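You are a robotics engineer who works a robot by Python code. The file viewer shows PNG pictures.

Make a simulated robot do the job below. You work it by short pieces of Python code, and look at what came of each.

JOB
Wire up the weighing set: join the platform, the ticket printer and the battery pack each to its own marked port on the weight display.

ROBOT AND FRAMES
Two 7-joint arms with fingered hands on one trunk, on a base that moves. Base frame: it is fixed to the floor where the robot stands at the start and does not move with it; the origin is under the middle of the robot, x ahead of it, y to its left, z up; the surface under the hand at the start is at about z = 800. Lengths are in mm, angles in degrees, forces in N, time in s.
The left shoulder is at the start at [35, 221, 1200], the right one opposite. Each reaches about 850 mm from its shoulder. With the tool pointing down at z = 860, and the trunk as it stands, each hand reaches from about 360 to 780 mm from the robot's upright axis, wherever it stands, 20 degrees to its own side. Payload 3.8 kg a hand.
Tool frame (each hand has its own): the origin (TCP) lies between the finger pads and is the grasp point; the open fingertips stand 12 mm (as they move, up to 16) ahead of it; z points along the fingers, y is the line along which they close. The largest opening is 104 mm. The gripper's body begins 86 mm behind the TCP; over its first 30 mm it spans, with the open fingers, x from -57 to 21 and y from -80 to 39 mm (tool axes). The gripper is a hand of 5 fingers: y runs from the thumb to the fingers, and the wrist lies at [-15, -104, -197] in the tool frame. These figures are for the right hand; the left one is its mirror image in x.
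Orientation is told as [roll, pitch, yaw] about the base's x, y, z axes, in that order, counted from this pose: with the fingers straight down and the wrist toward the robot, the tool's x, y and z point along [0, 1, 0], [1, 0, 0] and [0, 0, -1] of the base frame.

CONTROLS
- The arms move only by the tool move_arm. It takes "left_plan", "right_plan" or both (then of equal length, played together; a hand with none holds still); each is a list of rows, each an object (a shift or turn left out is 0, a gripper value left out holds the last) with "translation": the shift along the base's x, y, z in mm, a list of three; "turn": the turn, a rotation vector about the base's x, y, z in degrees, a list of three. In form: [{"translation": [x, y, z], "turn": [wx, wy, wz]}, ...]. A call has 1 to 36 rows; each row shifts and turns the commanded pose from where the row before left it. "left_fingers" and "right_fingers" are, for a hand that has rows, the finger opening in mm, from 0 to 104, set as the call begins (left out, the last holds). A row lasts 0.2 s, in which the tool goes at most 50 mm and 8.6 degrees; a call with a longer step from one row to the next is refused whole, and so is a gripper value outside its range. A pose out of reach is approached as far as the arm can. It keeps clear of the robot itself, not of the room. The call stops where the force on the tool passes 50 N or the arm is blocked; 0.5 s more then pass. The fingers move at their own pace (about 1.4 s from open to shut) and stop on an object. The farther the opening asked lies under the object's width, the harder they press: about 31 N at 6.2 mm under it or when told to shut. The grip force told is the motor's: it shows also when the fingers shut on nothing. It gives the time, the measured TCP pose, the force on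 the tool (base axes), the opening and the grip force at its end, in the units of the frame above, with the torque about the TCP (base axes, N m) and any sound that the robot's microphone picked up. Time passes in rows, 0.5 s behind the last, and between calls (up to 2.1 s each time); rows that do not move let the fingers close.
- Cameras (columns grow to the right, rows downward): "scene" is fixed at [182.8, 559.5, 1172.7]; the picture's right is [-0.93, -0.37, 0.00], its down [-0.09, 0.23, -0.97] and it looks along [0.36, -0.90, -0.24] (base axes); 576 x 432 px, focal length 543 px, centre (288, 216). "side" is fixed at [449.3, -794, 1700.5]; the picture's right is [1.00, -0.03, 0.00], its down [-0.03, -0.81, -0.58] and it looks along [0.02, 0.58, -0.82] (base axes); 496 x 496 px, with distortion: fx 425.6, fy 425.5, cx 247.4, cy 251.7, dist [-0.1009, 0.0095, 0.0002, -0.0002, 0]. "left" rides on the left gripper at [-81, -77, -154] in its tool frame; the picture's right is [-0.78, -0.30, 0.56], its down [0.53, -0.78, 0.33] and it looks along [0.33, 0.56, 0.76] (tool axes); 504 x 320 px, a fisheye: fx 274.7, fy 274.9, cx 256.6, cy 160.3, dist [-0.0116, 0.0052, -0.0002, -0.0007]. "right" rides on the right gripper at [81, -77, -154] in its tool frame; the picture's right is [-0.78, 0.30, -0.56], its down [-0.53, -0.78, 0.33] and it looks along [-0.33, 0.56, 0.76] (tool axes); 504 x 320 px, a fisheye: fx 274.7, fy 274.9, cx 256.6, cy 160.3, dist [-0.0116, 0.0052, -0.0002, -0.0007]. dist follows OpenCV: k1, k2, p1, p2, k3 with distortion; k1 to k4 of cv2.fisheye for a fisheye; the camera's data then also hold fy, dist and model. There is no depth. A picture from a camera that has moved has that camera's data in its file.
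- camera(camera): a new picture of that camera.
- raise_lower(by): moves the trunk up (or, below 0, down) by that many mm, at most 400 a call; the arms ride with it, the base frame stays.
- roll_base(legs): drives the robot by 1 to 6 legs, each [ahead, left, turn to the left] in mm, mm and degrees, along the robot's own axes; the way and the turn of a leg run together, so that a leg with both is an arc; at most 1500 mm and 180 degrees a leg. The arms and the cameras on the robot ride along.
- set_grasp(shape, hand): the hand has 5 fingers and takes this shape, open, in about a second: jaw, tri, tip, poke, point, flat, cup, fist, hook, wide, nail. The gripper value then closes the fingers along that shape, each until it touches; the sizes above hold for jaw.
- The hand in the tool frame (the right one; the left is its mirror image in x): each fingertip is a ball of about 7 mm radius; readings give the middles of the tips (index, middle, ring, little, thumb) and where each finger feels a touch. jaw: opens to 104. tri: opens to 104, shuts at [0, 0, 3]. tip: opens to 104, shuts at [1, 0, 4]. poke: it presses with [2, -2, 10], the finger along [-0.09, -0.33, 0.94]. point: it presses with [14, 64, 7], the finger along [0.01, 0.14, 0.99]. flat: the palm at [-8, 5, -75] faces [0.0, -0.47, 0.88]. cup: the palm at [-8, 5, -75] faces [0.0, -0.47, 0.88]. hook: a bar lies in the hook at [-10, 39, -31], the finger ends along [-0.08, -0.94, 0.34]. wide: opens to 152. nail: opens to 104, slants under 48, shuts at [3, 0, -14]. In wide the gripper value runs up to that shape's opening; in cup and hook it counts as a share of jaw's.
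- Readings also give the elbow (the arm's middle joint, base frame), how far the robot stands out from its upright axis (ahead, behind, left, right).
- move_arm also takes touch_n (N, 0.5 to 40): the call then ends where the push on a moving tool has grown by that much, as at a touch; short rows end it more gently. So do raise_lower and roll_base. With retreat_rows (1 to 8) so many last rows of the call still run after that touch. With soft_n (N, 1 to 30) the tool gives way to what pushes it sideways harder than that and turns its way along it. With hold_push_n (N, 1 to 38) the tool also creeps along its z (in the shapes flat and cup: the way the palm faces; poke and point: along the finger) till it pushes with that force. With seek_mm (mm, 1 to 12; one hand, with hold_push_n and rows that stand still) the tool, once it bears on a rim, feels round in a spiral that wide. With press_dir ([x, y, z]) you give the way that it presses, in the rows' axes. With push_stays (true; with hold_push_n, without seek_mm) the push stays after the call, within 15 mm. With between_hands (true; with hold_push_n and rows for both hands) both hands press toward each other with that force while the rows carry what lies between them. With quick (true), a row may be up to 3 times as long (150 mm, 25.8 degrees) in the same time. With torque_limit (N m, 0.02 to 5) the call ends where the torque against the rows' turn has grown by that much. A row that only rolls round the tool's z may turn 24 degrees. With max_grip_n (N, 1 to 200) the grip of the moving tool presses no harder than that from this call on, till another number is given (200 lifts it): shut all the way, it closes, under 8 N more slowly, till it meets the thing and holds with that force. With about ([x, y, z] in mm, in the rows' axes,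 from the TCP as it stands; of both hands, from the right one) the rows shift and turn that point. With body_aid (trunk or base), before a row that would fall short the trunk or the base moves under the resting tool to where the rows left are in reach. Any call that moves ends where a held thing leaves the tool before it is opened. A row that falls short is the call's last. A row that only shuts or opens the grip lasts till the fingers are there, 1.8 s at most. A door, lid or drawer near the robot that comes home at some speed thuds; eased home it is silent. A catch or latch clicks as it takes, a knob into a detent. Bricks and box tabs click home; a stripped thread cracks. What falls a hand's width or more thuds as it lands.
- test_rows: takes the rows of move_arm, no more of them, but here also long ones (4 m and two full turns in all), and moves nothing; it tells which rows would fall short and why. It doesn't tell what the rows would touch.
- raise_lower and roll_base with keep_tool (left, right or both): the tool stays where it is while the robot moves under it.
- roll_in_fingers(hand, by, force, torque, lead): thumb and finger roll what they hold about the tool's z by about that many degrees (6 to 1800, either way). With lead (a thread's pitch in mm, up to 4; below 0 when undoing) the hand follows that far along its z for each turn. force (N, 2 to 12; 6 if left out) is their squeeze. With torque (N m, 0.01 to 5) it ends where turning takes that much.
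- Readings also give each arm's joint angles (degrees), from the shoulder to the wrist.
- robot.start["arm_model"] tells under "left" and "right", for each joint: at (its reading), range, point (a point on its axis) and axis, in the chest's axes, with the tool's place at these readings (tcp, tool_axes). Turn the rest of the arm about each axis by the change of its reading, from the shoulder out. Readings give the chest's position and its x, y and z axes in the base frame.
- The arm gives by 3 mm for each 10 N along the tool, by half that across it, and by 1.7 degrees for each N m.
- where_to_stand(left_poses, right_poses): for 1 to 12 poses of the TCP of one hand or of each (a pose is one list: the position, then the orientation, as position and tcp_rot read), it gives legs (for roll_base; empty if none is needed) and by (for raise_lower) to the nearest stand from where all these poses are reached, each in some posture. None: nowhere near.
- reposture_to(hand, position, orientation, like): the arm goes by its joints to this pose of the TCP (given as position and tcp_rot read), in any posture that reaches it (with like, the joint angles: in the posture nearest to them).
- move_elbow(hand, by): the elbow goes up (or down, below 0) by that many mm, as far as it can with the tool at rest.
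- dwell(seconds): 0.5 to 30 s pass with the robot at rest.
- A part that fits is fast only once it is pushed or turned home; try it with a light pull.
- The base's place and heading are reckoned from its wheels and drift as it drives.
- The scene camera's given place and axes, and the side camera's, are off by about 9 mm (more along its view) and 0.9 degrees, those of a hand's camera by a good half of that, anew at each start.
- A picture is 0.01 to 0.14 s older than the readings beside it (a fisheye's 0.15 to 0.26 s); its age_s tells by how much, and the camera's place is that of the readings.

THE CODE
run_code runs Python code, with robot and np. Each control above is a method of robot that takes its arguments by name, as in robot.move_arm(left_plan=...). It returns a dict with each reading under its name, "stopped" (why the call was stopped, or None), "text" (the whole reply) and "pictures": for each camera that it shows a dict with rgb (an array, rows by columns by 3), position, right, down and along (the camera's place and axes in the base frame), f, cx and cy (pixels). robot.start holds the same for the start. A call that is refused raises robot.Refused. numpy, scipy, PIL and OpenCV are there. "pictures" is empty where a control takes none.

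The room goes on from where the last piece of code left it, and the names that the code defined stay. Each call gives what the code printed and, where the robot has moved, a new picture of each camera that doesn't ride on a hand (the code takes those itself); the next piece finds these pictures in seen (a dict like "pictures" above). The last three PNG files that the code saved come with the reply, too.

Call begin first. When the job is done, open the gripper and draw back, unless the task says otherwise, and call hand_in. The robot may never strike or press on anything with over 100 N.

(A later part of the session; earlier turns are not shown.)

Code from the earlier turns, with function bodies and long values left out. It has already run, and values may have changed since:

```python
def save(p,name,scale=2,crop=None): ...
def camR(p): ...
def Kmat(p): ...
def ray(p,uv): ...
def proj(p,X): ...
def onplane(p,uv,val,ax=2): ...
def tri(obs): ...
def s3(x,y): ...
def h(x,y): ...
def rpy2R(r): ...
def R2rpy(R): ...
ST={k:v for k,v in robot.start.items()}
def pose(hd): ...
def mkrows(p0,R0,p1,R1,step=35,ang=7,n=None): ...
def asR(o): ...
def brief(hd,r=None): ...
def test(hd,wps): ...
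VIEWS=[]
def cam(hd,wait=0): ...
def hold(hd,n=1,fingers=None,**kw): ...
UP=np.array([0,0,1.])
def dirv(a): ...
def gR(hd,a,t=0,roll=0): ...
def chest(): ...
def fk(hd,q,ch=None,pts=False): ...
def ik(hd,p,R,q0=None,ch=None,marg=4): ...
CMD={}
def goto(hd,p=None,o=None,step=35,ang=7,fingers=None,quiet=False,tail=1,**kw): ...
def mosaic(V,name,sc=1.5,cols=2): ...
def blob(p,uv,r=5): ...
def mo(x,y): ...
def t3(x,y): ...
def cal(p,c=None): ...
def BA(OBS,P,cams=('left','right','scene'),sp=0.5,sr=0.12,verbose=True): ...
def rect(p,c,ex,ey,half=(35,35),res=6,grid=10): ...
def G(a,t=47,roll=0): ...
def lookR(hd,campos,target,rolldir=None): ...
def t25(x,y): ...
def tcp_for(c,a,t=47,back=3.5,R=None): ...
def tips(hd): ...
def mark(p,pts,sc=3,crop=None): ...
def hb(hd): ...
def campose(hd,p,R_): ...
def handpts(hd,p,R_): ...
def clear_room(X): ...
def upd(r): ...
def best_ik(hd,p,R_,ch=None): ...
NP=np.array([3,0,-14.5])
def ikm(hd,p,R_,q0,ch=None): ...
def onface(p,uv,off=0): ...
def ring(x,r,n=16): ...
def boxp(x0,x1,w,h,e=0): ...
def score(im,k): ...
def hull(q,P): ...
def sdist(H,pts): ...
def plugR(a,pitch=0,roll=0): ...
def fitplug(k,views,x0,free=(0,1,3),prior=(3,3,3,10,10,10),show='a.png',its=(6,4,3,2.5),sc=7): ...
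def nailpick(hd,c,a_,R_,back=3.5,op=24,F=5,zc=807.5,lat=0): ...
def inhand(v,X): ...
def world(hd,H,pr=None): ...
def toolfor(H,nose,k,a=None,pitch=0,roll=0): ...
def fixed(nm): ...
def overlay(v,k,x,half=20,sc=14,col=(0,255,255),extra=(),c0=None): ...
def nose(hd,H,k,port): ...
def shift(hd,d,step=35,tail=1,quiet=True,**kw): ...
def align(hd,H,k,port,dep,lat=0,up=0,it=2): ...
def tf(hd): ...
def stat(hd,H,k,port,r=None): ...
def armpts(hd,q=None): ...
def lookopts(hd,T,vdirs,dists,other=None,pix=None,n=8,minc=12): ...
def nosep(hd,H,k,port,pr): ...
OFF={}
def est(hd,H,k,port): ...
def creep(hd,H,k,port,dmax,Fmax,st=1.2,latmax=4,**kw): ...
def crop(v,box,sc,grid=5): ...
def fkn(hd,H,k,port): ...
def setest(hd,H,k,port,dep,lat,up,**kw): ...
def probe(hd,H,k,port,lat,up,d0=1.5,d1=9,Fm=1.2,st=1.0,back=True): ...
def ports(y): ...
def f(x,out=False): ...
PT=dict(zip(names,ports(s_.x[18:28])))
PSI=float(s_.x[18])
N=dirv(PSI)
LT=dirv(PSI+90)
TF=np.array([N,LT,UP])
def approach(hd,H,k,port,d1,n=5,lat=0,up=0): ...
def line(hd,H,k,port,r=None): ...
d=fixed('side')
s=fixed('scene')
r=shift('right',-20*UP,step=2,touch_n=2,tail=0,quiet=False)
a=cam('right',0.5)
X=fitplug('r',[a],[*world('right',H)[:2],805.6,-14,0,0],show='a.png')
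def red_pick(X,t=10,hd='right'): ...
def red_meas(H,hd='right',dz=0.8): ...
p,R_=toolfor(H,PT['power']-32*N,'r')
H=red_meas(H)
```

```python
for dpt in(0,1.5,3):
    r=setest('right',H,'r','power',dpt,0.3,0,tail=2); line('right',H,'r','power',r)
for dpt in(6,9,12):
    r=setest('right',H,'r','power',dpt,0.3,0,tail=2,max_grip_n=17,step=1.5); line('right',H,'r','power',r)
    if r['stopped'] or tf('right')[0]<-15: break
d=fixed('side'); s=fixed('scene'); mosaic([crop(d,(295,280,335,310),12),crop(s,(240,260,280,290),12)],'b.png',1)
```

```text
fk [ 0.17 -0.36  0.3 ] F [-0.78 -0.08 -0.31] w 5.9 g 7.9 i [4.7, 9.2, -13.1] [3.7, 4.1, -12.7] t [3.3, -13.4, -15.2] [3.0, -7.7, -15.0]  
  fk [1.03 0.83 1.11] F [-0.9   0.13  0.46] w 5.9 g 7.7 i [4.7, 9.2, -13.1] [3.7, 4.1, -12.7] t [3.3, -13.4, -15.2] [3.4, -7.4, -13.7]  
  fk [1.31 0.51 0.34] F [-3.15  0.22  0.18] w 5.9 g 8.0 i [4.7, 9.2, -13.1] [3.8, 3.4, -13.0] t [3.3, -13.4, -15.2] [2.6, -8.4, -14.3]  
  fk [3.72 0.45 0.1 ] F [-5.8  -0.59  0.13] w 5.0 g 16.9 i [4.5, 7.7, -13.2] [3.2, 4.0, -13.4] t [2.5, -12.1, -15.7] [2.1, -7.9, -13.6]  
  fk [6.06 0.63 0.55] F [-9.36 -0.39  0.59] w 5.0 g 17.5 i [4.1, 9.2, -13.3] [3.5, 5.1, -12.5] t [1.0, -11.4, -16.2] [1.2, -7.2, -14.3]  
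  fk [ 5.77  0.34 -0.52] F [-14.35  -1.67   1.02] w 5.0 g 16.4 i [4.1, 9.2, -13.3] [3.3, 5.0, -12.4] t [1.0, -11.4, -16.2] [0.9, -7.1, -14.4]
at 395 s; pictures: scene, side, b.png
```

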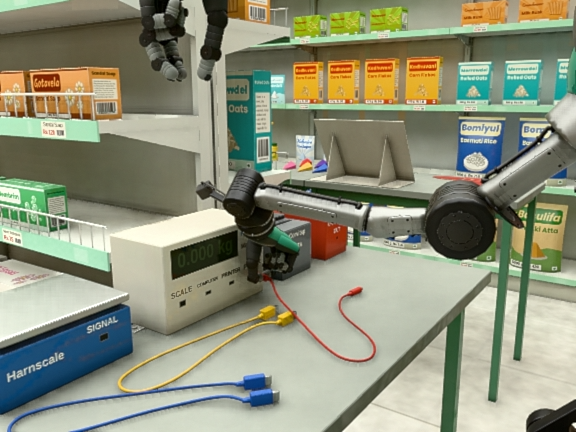

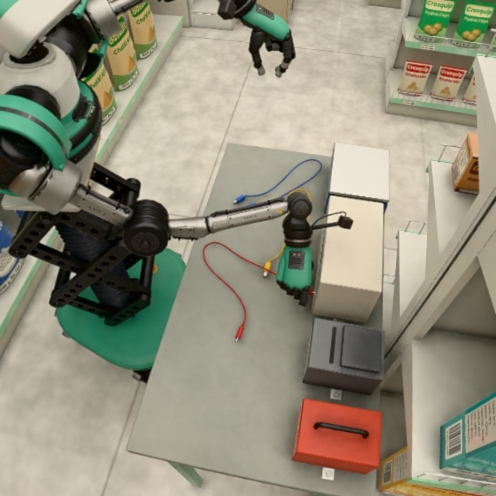

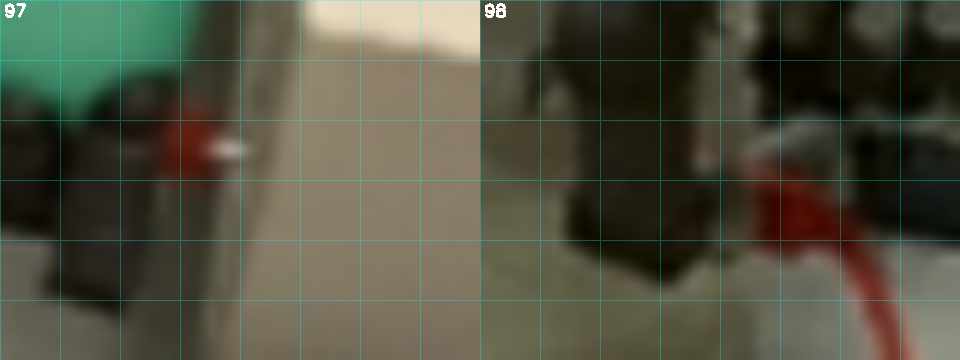

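```python
print(nose('right',H,'r','power')); brief('right')
x=world('right',H,fk('right',ST['right_joint angles'])); print(x, R2rpy(CMD['right'][1]))
mosaic([crop(VIEWS[i],(285,275,330,310),11) for i in(88,89,91,97)],'a.png',1)
```

```text
[ 7.48 -0.15 -0.09  1.4   0.1   0.1 ]
right t 395.1 stop None p [596.7, -311.7, 829.6] rot [10.0, 0.0, -103.6] F [-15.4, 1.8, 0.6] T [-0.01, -0.22, 0.0] w 5.0 g 16.4 q [45.9, 3.7, -10.5, 59.0, -28.9, -101.9, 106.8] el [248.2, -230.9, 998.8]
[ 600.3  -310.43  844.    -11.2     0.04    0.12] [   9.9    -0.1  -103.07]
at 395 s; pictures: a.png
```

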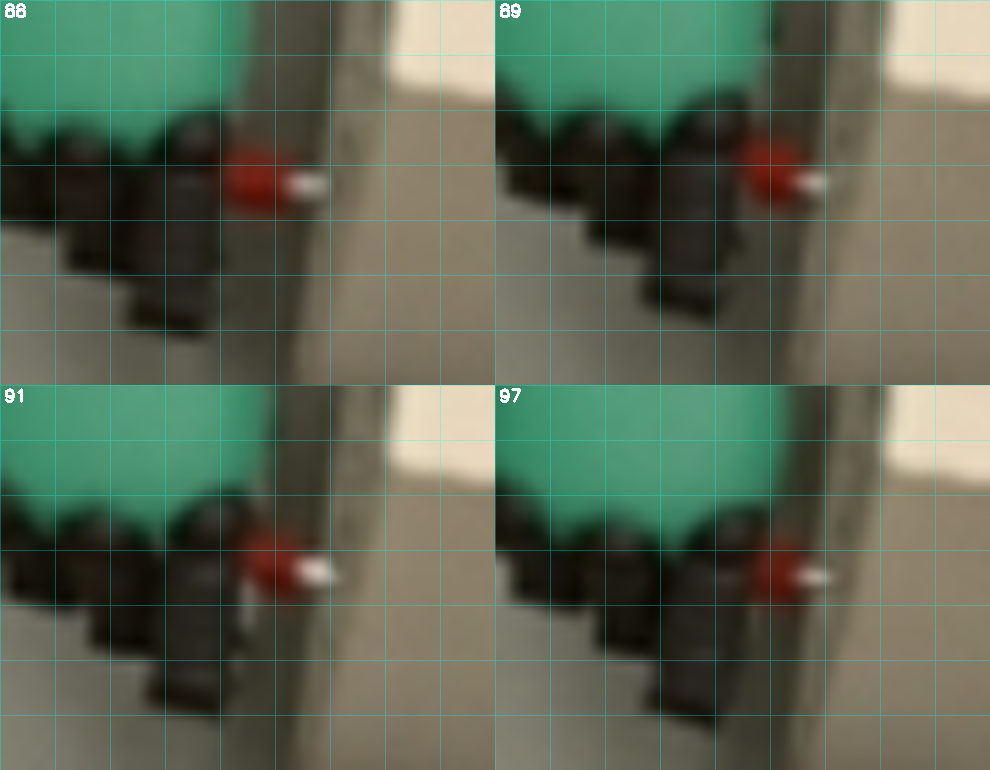

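```python
for dpt in(14.5,17):
    r=setest('right',H,'r','power',dpt,-0.3,0.3,tail=2,max_grip_n=26,step=1.5); line('right',H,'r','power',r)
    if r['stopped'] or tf('right')[0]<-22 or tf('right')[0]>-10: break
d=fixed('side'); s=fixed('scene'); mosaic([crop(d,(295,280,335,310),12),crop(s,(240,260,280,290),12)],'b.png',1); print([l for l in r['text'].split('\n') if not l.startswith(('left','right_j','right_e','chest','stands','robot','trunk'))])
```

```text
fk [ 7.25  0.44 -0.1 ] F [-17.29  -0.52   0.6 ] w 5.1 g 26.2 i [4.1, 9.2, -13.3] [3.3, 4.9, -13.4] t [-0.1, -10.4, -15.9] [-0.6, -7.2, -14.8]  
  fk [10.6  -0.67 -0.4 ] F [-19.11  -1.42   0.76] w 5.0 g 26.4 i [4.1, 9.2, -13.3] [2.8, 5.1, -13.3] t [-1.9, -10.8, -16.5] [-1.3, -7.0, -14.7]  
['t: 396.9', 'right_position: [599.1, -312.9, 829.7]', 'right_tcp_rot: [9.9, 0.0, -103.7]', 'right_contact_force: [-19.7, 2.9, 1.9]', 'right_mean force: [-18.96, 2.78, 0.76]', 'right_ft_torque: [-0.04, -0.3, -0.08]', 'right_grip_width: 5.0', 'right_grasp_force: 26.4', 'right_shape: nail', 'right_fingertips: [[4.1, 9.2, -13.3], [-7.2, -2.8, -59.0], [-24.7, -4.8, -65.4], [-37.8, -4.9, -70.0], [-1.9, -10.8, -16.5]]', 'right_touch: [[2.8, 5.1, -13.3], -, -, -, [-1.3, -7.0, -14.7]]', "right joints allow a turn about the tool's z of: [30.0, -200.0]"]
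at 397 s; pictures: scene, side, b.png
```

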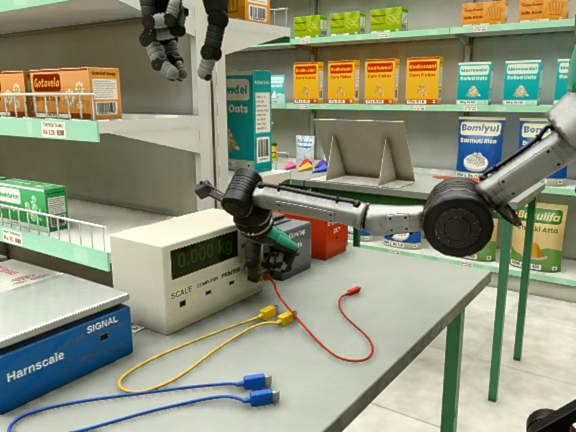

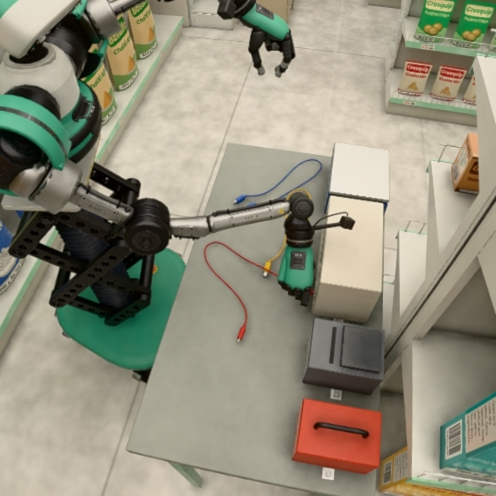

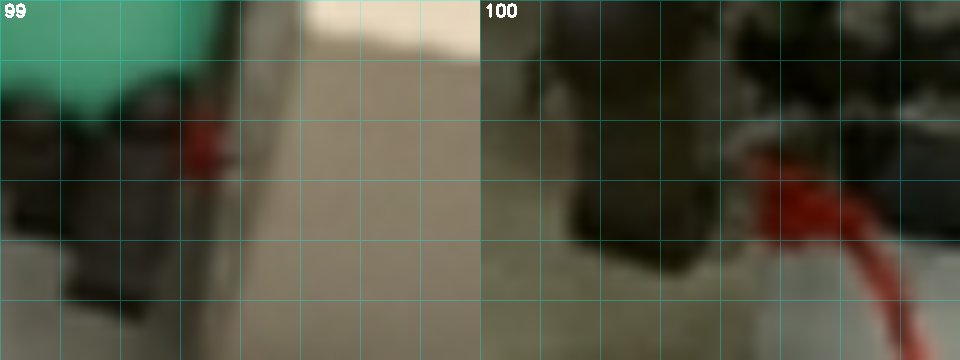

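```python
for dpt in(13,10,8.5,7.5):
    r=setest('right',H,'r','power',dpt,0.3,0.3,tail=2,max_grip_n=12,step=1.5); line('right',H,'r','power',r)
    if r['stopped'] or tf('right')[0]>-1.2: break
d=fixed('side'); s=fixed('scene'); mosaic([crop(d,(295,280,335,310),12),crop(s,(240,260,280,290),12)],'b.png',1)
```

```text
fk [10.49 -0.12  0.95] F [-10.46  -2.75   0.93] w 5.0 g 11.8 i [4.1, 9.2, -13.3] [2.6, 5.4, -13.0] t [-0.6, -12.7, -15.8] [-0.7, -7.7, -13.7]  
  fk [9.48 1.15 1.48] F [-2.38 -0.66  1.3 ] w 5.0 g 12.3 i [4.1, 9.2, -13.3] [4.6, 5.0, -13.4] t [0.1, -12.0, -15.0] [0.1, -6.3, -14.0]  
  fk [9.17 0.23 1.31] F [0.53 0.06 2.14] w 4.9 g 12.3 i [4.1, 9.2, -13.3] [3.8, 3.8, -12.9] t [0.1, -12.0, -15.0] [0.2, -7.0, -13.9]
at 400 s; pictures: scene, side, b.png
```

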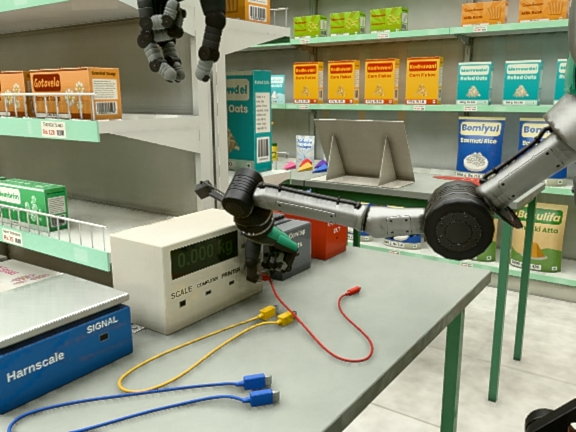

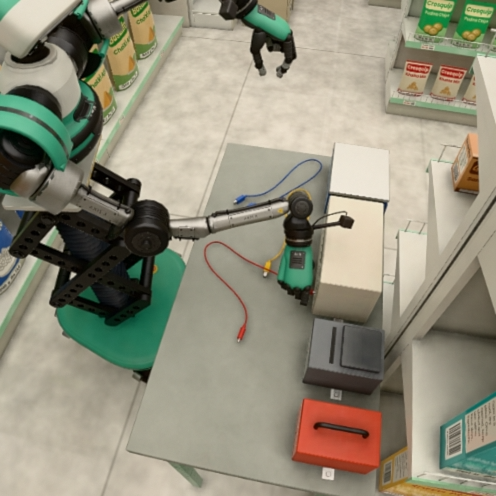

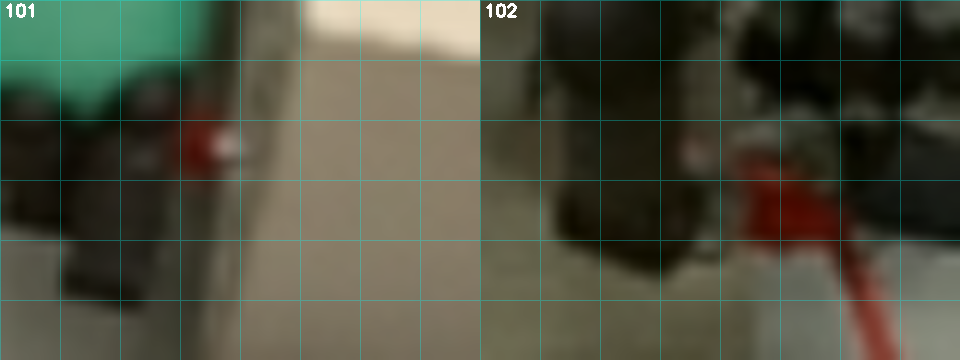

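```python
r=shift('right',1.0*UP,tail=2,max_grip_n=4); line('right',H,'r','power',r)
r=hold('right',3,9); line('right',H,'r','power',r)
s1=fixed('scene')
r=hold('right',3,12); line('right',H,'r','power',r)
d=fixed('side'); s=fixed('scene'); mosaic([crop(s1,(240,260,280,290),12),crop(d,(295,280,335,310),12),crop(s,(240,260,280,290),12)],'b.png',1,3)
```

```text
fk [8.83 0.94 1.18] F [0.5  0.39 0.8 ] w 5.4 g 4.4 i [3.6, 9.3, -13.0] [3.6, 5.5, -13.2] t [0.0, -12.8, -14.9] [-0.1, -7.2, -14.2]  
  fk [8.66 0.76 1.21] F [0.48 0.24 1.03] w 8.9 g 0.0 i [2.7, 11.4, -12.0] [3.1, 3.7, -11.8] t [-0.6, -14.8, -14.8] [-0.4, -8.2, -13.0]  
  fk [8.68 1.36 1.29] F [ 0.23 -0.    0.22] w 12.7 g 0.1 i [2.6, 13.8, -12.9] None t [2.2, -14.5, -15.1] [2.0, -6.9, -13.0]
at 403 s; pictures: scene, side, b.png
```

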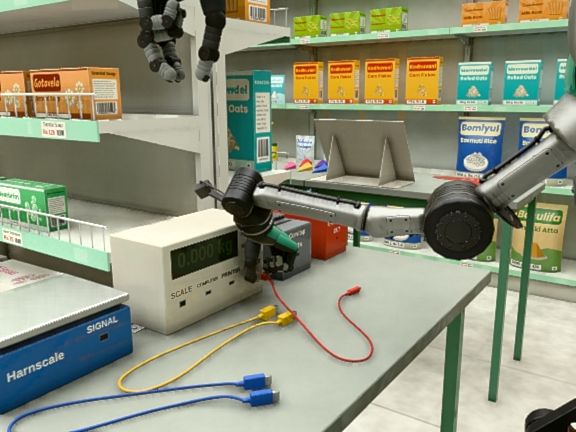

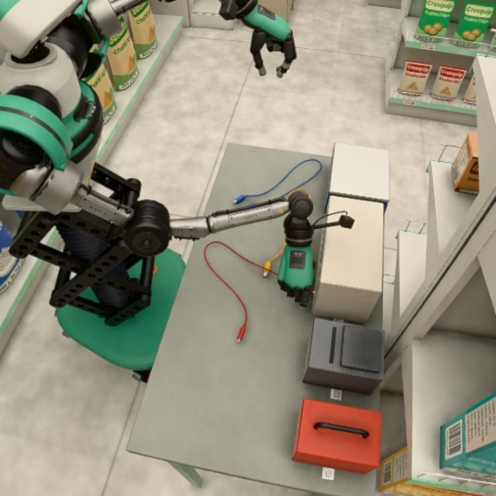

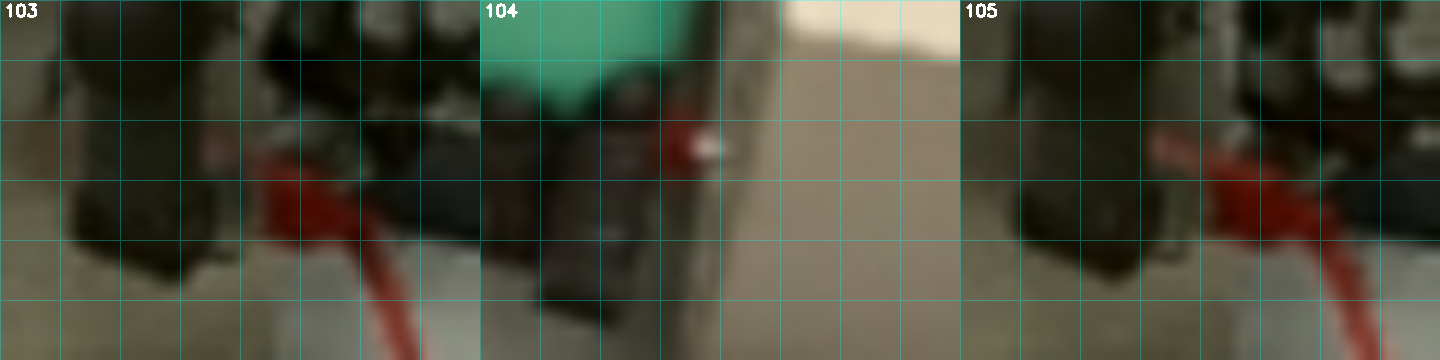

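```python
r=hold('right',3,24); line('right',H,'r','power',r)
shift('right',25*UP-8*N,step=6); shift('right',-50*N+10*UP,step=15)
a=cam('right',0.5); s=fixed('scene')
goto('right',[535,-345,880],gR('right',50,20)); b=cam('right',0.5)
c0=PT['power']-19*N
Xs=fitplug('r',[a,b,s],[*c0,PSI,0,0],free=(0,1,2,3,4),show='a.png'); print(TF@(Xs[:3]+24*plugR(*Xs[3:])[:,0]-PT['power']))
mosaic([overlay(a,None,Xs,40,7,extra=[PT['power']]),overlay(b,None,Xs,40,7,extra=[PT['power']])],'b.png',1.3)
```

```text
fk [8.78 0.86 1.21] F [-0.18  0.21  0.08] w 24.3 g 0.0 i [2.9, 20.9, -13.5] None t [2.8, -20.3, -14.8] None  
right t 409.6 stop None p [536.0, -344.4, 878.1] rot [20.0, -0.1, -40.0] F [-0.4, -0.1, -0.3] T [0.02, 0.02, 0.01] w 24.6 g 0.0 q [11.4, 28.9, 2.7, 108.5, 15.8, -75.1, 52.8] el [91.5, -363.5, 949.0]
fit [ 599.58 -310.55  842.97  -11.35    5.79    0.  ] bias -0.16 n [61, 61, 53]
[ 4.97 -0.01  0.86]
at 410 s; pictures: scene, side, a.png, b.png
```

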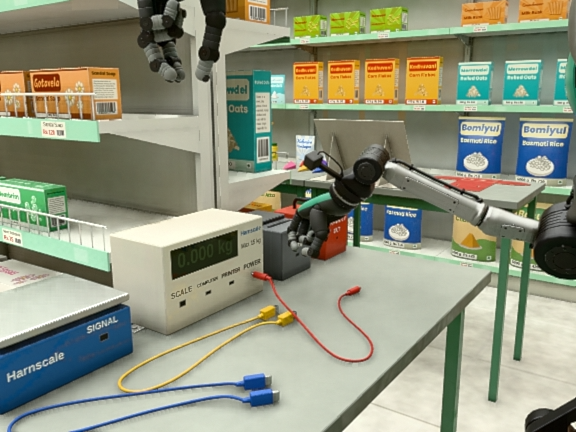

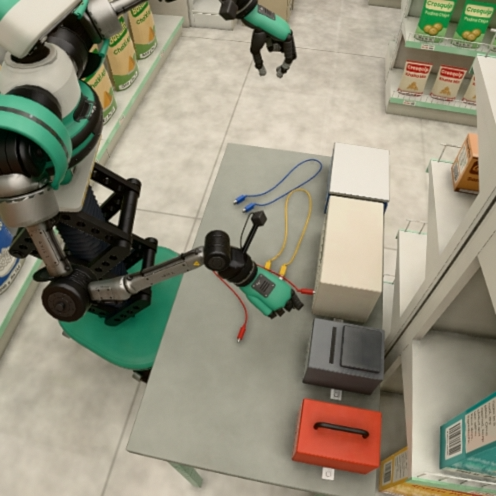

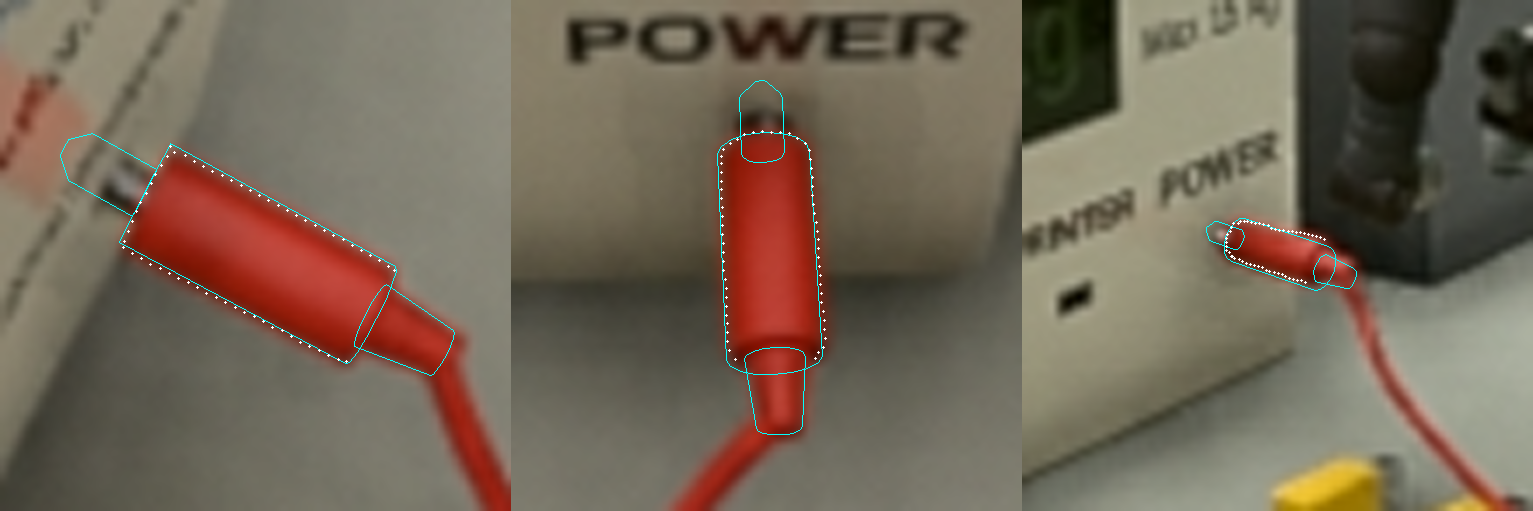

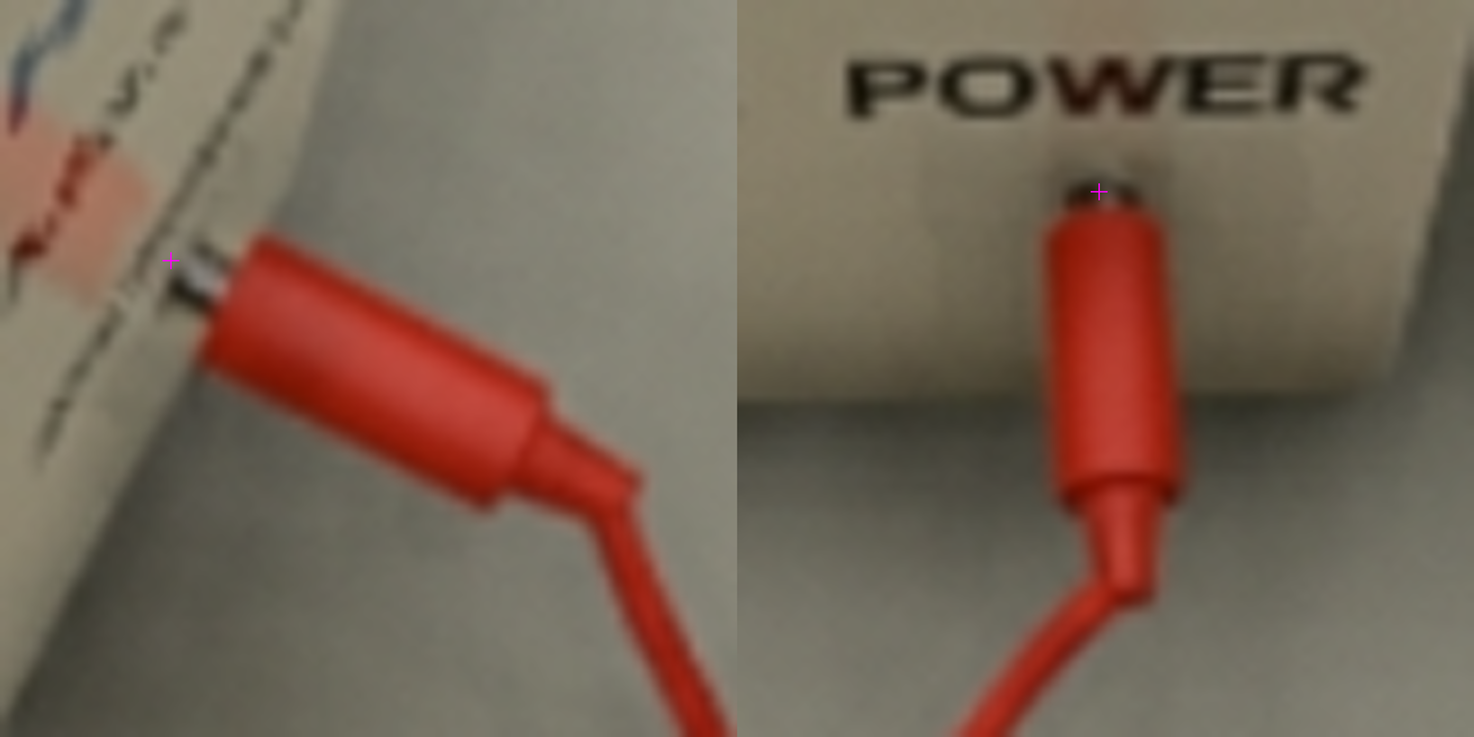

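```python
goto('right',[530,-330,885],gR('right',PSI,40))
upd(robot.set_grasp(shape='tip',hand='right')); hold('right',2,14); CMD['right']=None
Rq=gR('right',PSI,40); TP=np.array([0,0,3.5])
def mid(hd,port,pr=None,TPk=None):
    p,R_=pr or fk(hd,ST[hd+'_joint angles']); return TF@(p+R_@(TP if TPk is None else TPk)-PT[port])
M=PT['power']-(32+10)*N-0.8*LT
goto('right',M+25*UP-Rq@TP,Rq,step=15); goto('right',M-Rq@TP,Rq,step=5,touch_n=3); print(mid('right','power'),mid('right','power',pose('right'))); hb('right')
a=cam('right',0.5); s=fixed('scene'); mosaic([crop(a,(190,150,310,250),6,10),crop(s,(240,250,300,300),12)],'a.png',1)
```

```text
right t 412.5 stop None p [532.1, -330.1, 883.3] rot [40.1, -0.1, -102.8] F [0.6, 0.0, -0.1] T [-0.02, -0.01, -0.01] w 24.6 g 0.1 q [15.4, 12.5, -12.3, 106.0, -35.8, -95.3, 119.7] el [114.9, -279.1, 921.9]
right t 417.6 stop None p [572.3, -305.9, 871.4] rot [39.9, 0.3, -102.4] F [0.2, -0.2, 0.2] T [0.0, 0.0, 0.0] w 14.7 g 0.1 q [23.9, 11.5, -17.4, 94.3, -34.3, -94.5, 124.2] el [155.0, -269.9, 936.6]
right t 419.0 stop None p [572.2, -304.7, 847.4] rot [39.9, 0.3, -102.4] F [0.2, -0.6, 0.0] T [-0.02, 0.02, 0.0] w 14.6 g 0.1 q [22.7, 11.0, -17.6, 91.2, -35.0, -91.3, 126.9] el [149.2, -267.4, 931.9]
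[-44.1   -1.7   -0.19] [-44.66  -0.75   0.18]
   tips [1.1, 12.7, 3.9] [0.9, -15.6, 2.8] touch None
at 420 s; pictures: scene, side, a.png
```

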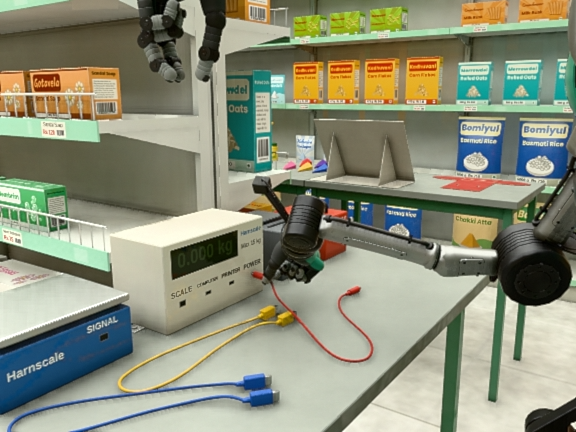

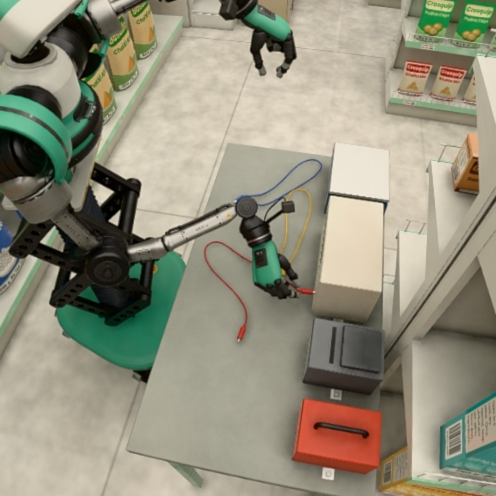

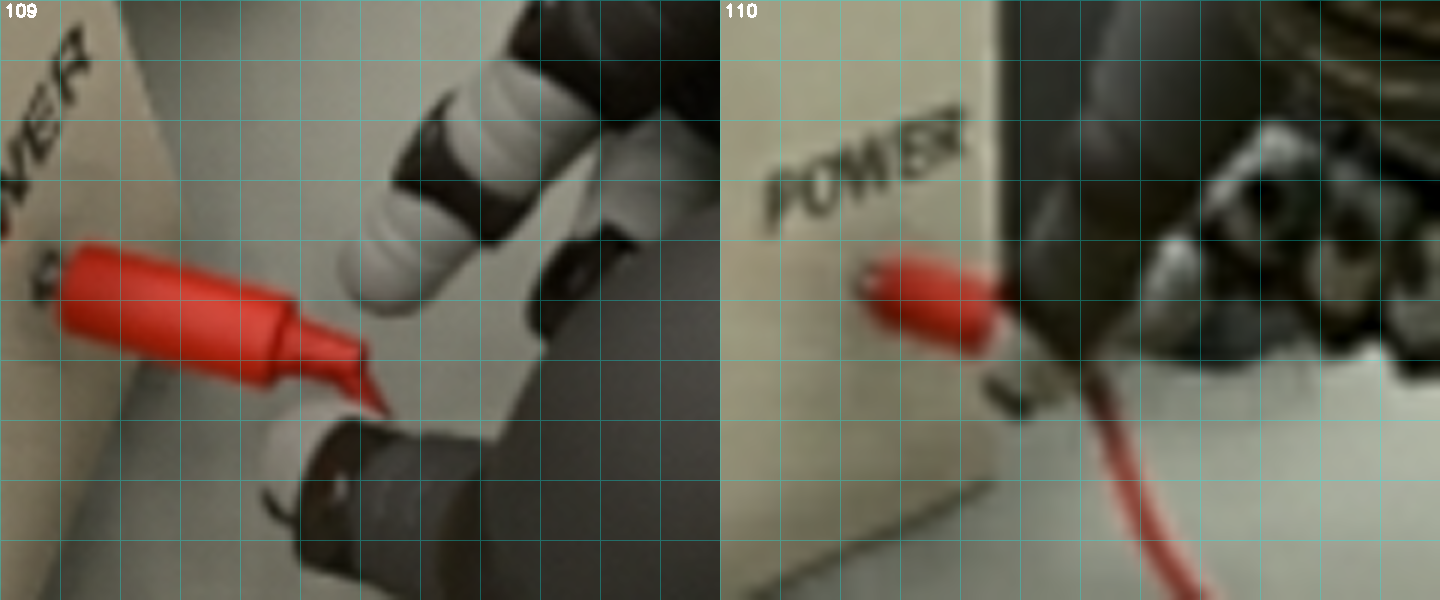

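```python
def line2(hd,port,r=None):
    t=ST.get(hd+'_touch') or [None]*5; f_=ST[hd+'_fingertips']
    ex=[l for l in r['text'].split('\n') if any(w in l.lower() for w in('sound','click','thud','snap','heard'))] if r else ''
    print('  mid',mid(hd,port),'F',tf(hd),'w',ST[hd+'_grip_width'],'g',ST[hd+'_grasp_force'],'i',f_[0],t[0],'t',f_[4],t[4],(r and r['stopped']) or '',ex or '')
r=shift('right',3.5*N-0.5*LT,tail=2); r=hold('right',4,5,max_grip_n=15); line2('right','power',r)
for i in range(8):
    r=shift('right',1.5*N,tail=2); line2('right','power',r)
    if r['stopped'] or tf('right')[0]<-14 or np.abs(tf('right')[1:]).max()>5: break
a=cam('right'); s=fixed('scene'); mosaic([crop(a,(190,150,310,250),6,10),crop(s,(240,250,300,300),12)],'a.png',1)
```

```text
mid [-41.33  -2.03  -0.28] F [ 0.2  -0.36  0.38] w 8.6 g 14.7 i [1.4, 6.1, 2.7] [0.8, 3.0, 4.9] t [-0.3, -8.4, 1.5] [-1.7, -3.4, 3.7]  
  mid [-40.7   -2.04   0.15] F [-2.35 -0.31 -0.14] w 8.6 g 15.5 i [1.4, 6.1, 2.7] [0.8, 3.0, 4.0] t [-1.6, -7.9, 2.3] [-0.4, -3.4, 3.8]  
  mid [-40.36  -2.32  -0.61] F [-4.75 -0.95 -0.02] w 8.6 g 14.5 i [0.7, 7.1, 3.8] [1.1, 2.4, 4.3] t [-1.5, -7.2, 0.9] [-0.6, -3.3, 2.6]  
  mid [-39.03  -1.45   0.1 ] F [-5.76 -1.    0.18] w 8.6 g 14.8 i [0.7, 7.1, 3.8] [1.1, 3.0, 4.0] t [-1.5, -7.2, 0.9] [-1.2, -2.9, 3.0]  
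  mid [-38.65  -1.96  -0.81] F [-8.17 -0.72  0.43] w 8.6 g 15.2 i [0.7, 7.1, 3.8] [1.2, 3.1, 3.4] t [-2.6, -8.6, 1.0] [-2.0, -2.8, 2.9]  
  mid [-36.5   -1.11   0.98] F [-8.94 -1.33  0.91] w 5.0 g 4.9 i [1.1, 7.6, 2.6] [1.9, 4.1, 6.2] t [-2.3, -8.1, 2.5] [-1.1, -2.6, 4.8]  
  mid [-37.29  -2.12  -0.02] F [-10.88  -0.88   1.27] w 4.3 g 0.9 i [0.9, 7.5, 3.7] [3.2, 4.4, 7.3] t [-1.5, -8.6, 3.4] [1.2, -4.8, 6.2]  
  mid [-36.7   -3.39   0.82] F [-12.66  -0.62   1.78] w 2.7 g 0.7 i [0.9, 7.5, 3.7] [2.7, 5.1, 7.4] t [-1.5, -8.6, 3.4] [1.4, -4.2, 5.5]  
  mid [-21.83  -1.44   1.11] F [-3.42 -1.31  2.66] w 2.6 g 0.3 i [0.6, 11.0, 5.5] [0.3, 5.9, 5.3] t [-1.0, -11.7, 3.8] [-2.2, -5.6, 5.1]
at 429 s; pictures: scene, side, a.png
```

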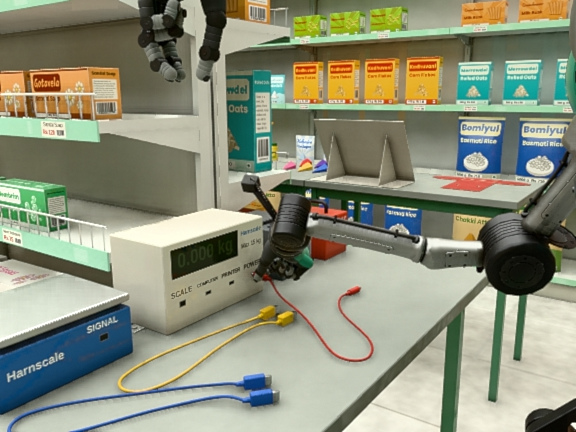

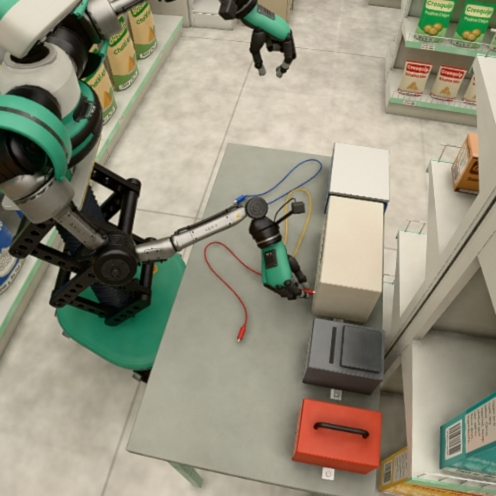

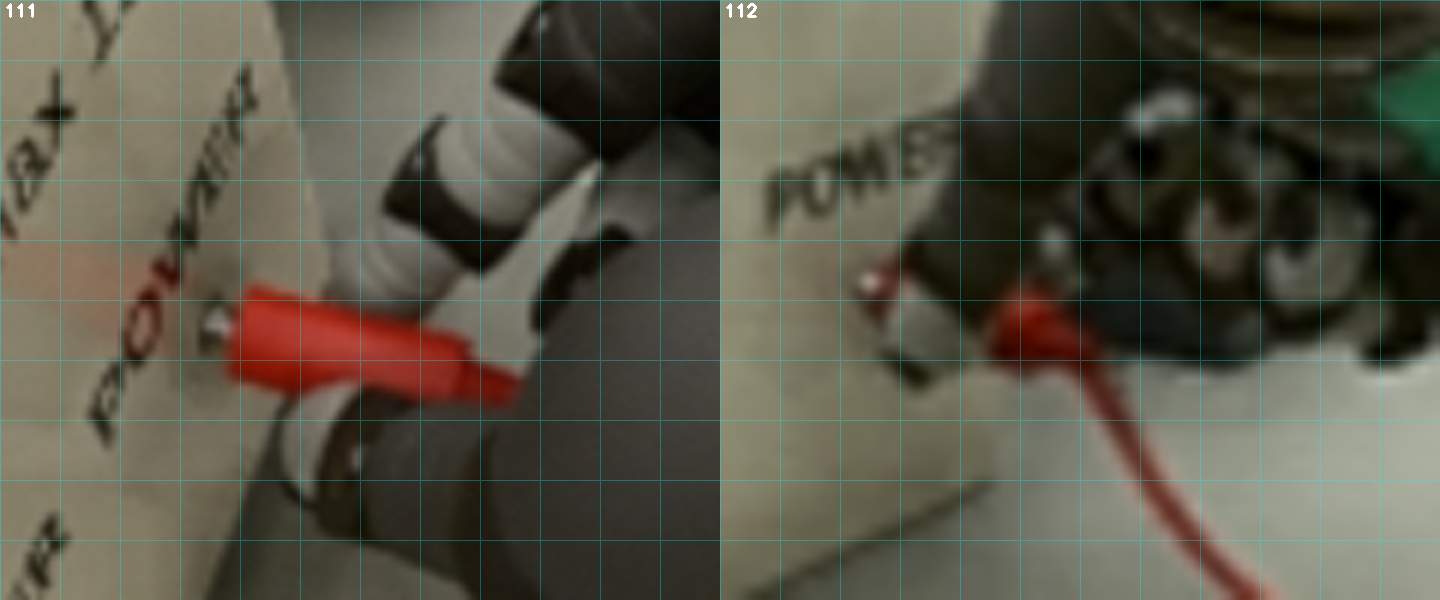

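```python
KNOWN=set(robot.start.keys())|{'left_touch','right_touch','left_mean force','right_mean force',"right joints allow a turn about the tool's z of","left joints allow a turn about the tool's z of"}
def upd(r):
    if 'left_position' in r:
        for k in('left_touch','right_touch','left_mean force','right_mean force'): ST.pop(k,None)
        for l in r['text'].split('\n'):
            if l.split(':')[0] not in KNOWN and not l.startswith('stopped in row'): print('   >>',l)
    for k,v in r.items():
        if k!='pictures': ST[k]=v
    return r
r=hold('right',4,20,max_grip_n=200); line2('right','power',r)
r=hold('right',4); line2('right','power',r)
a=cam('right'); s=fixed('scene'); mosaic([crop(a,(190,150,310,250),6,10),crop(s,(240,250,300,300),12)],'a.png',1)
print(mid('right','power',CMD['right']),mid('right','power',pose('right')))
```

```text
mid [-19.83   0.77  -1.51] F [-0.54 -0.16  0.61] w 20.7 g 0.2 i [0.3, 16.9, 3.6] None t [0.5, -17.8, 4.1] None  
  mid [-19.65  -0.17  -1.3 ] F [-0.29  0.3  -0.47] w 20.7 g 0.0 i [0.3, 16.9, 3.6] None t [0.5, -17.8, 4.1] None  
[-26.5  -1.3   0. ] [-20.62  -0.53  -0.31]
at 432 s; pictures: scene, side, a.png
```

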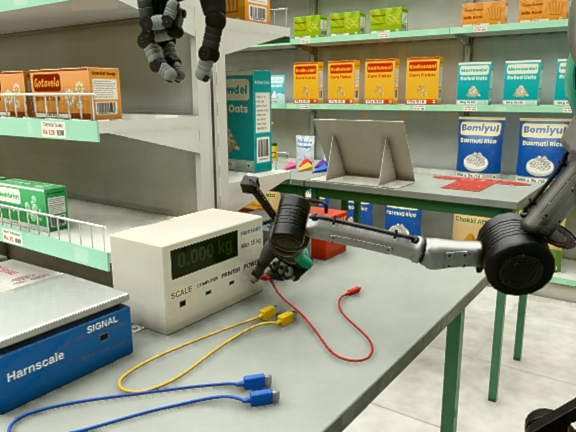

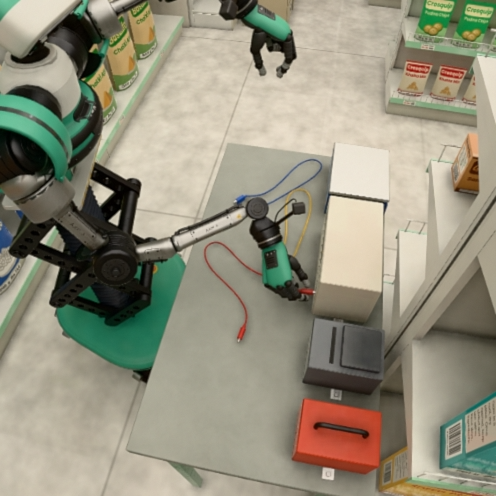

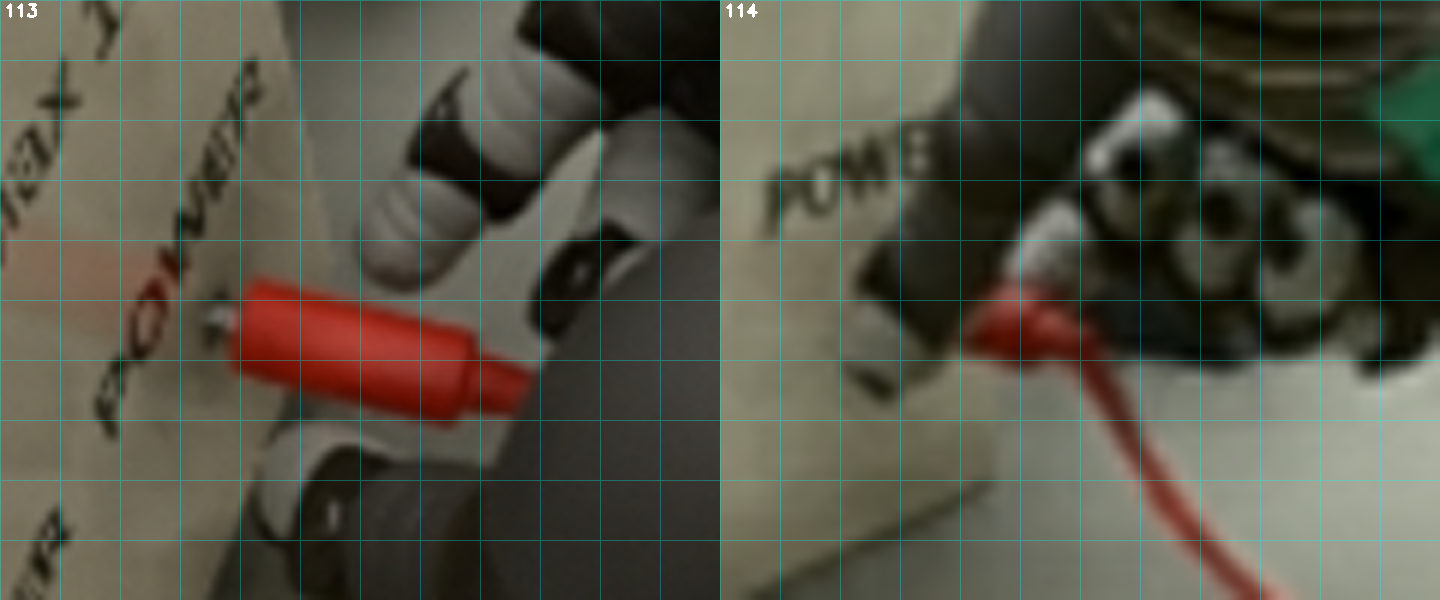

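```python
def shift(hd,d,step=35,tail=1,quiet=True,fingers=None,**kw):
    d=np.array(d,float); p0,R0_=CMD.get(hd) or pose(hd); n=max(1,int(np.ceil(np.linalg.norm(d)/step)))
    if fingers is not None: kw[hd+'_fingers']=fingers
    r=upd(robot.move_arm(**{hd+'_plan':[{'translation':list(d/n)}]*n+[{'translation':[0,0,0]}]*tail},**kw))
    CMD[hd]=None if (r['stopped'] or 'hold_push_n' in kw or 'soft_n' in kw) else (p0+d,R0_)
    if not quiet: brief(hd)
    return r
CMD['right']=fk('right',ST['right_joint angles'])
shift('right',-4*N+0.8*UP-0.7*LT,tail=2)
r=hold('right',2,0,max_grip_n=10); r=hold('right',3); line2('right','power',r)
def null(hd,port,n=3,k=0.35,tol=0.3):
    for i in range(n):
        F=tf(hd)
        if np.abs(F[1:]).max()<tol: break
        r=shift(hd,np.clip(k*F[1],-1,1)*LT+np.clip(k*F[2],-1,1)*UP,tail=3); line2(hd,port,r)
null('right','power')
r=hold('right',3,0,max_grip_n=25); r=hold('right',3); line2('right','power',r); null('right','power')
a=cam('right'); s=fixed('scene'); mosaic([crop(a,(190,150,310,250),6,10),crop(s,(240,250,300,300),12)],'a.png',1)
```

```text
mid [-24.25  -0.53  -1.17] F [-0.23 -0.22 -0.22] w 8.9 g 10.4 i [0.6, 9.7, 3.4] [0.9, 4.8, 4.5] t [1.0, -11.7, 3.0] [0.0, -7.1, 4.0]  
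  mid [-24.25  -0.53  -1.17] F [0.32 0.1  0.43] w 7.0 g 24.8 i [1.3, 8.5, 4.0] [0.6, 6.0, 3.2] t [0.4, -11.8, 1.9] [0.1, -5.3, 2.9]  
  mid [-24.25  -0.53  -1.17] F [0.07 0.03 0.43] w 7.0 g 25.6 i [1.3, 8.5, 4.0] [0.6, 6.2, 4.5] t [0.4, -11.8, 1.9] [0.5, -5.7, 3.8]  
  mid [-24.25  -0.53  -1.17] F [-0.3   0.13  0.38] w 7.0 g 24.7 i [1.3, 8.5, 4.0] [0.2, 6.0, 4.4] t [0.4, -11.8, 1.9] [0.2, -7.0, 2.9]  
  mid [-24.25  -0.53  -1.17] F [-0.2  -0.48  0.28] w 7.0 g 25.1 i [1.3, 8.5, 4.0] [0.6, 5.9, 3.7] t [0.4, -11.8, 1.9] [0.2, -6.5, 2.9]
at 439 s; pictures: scene, side, a.png
```

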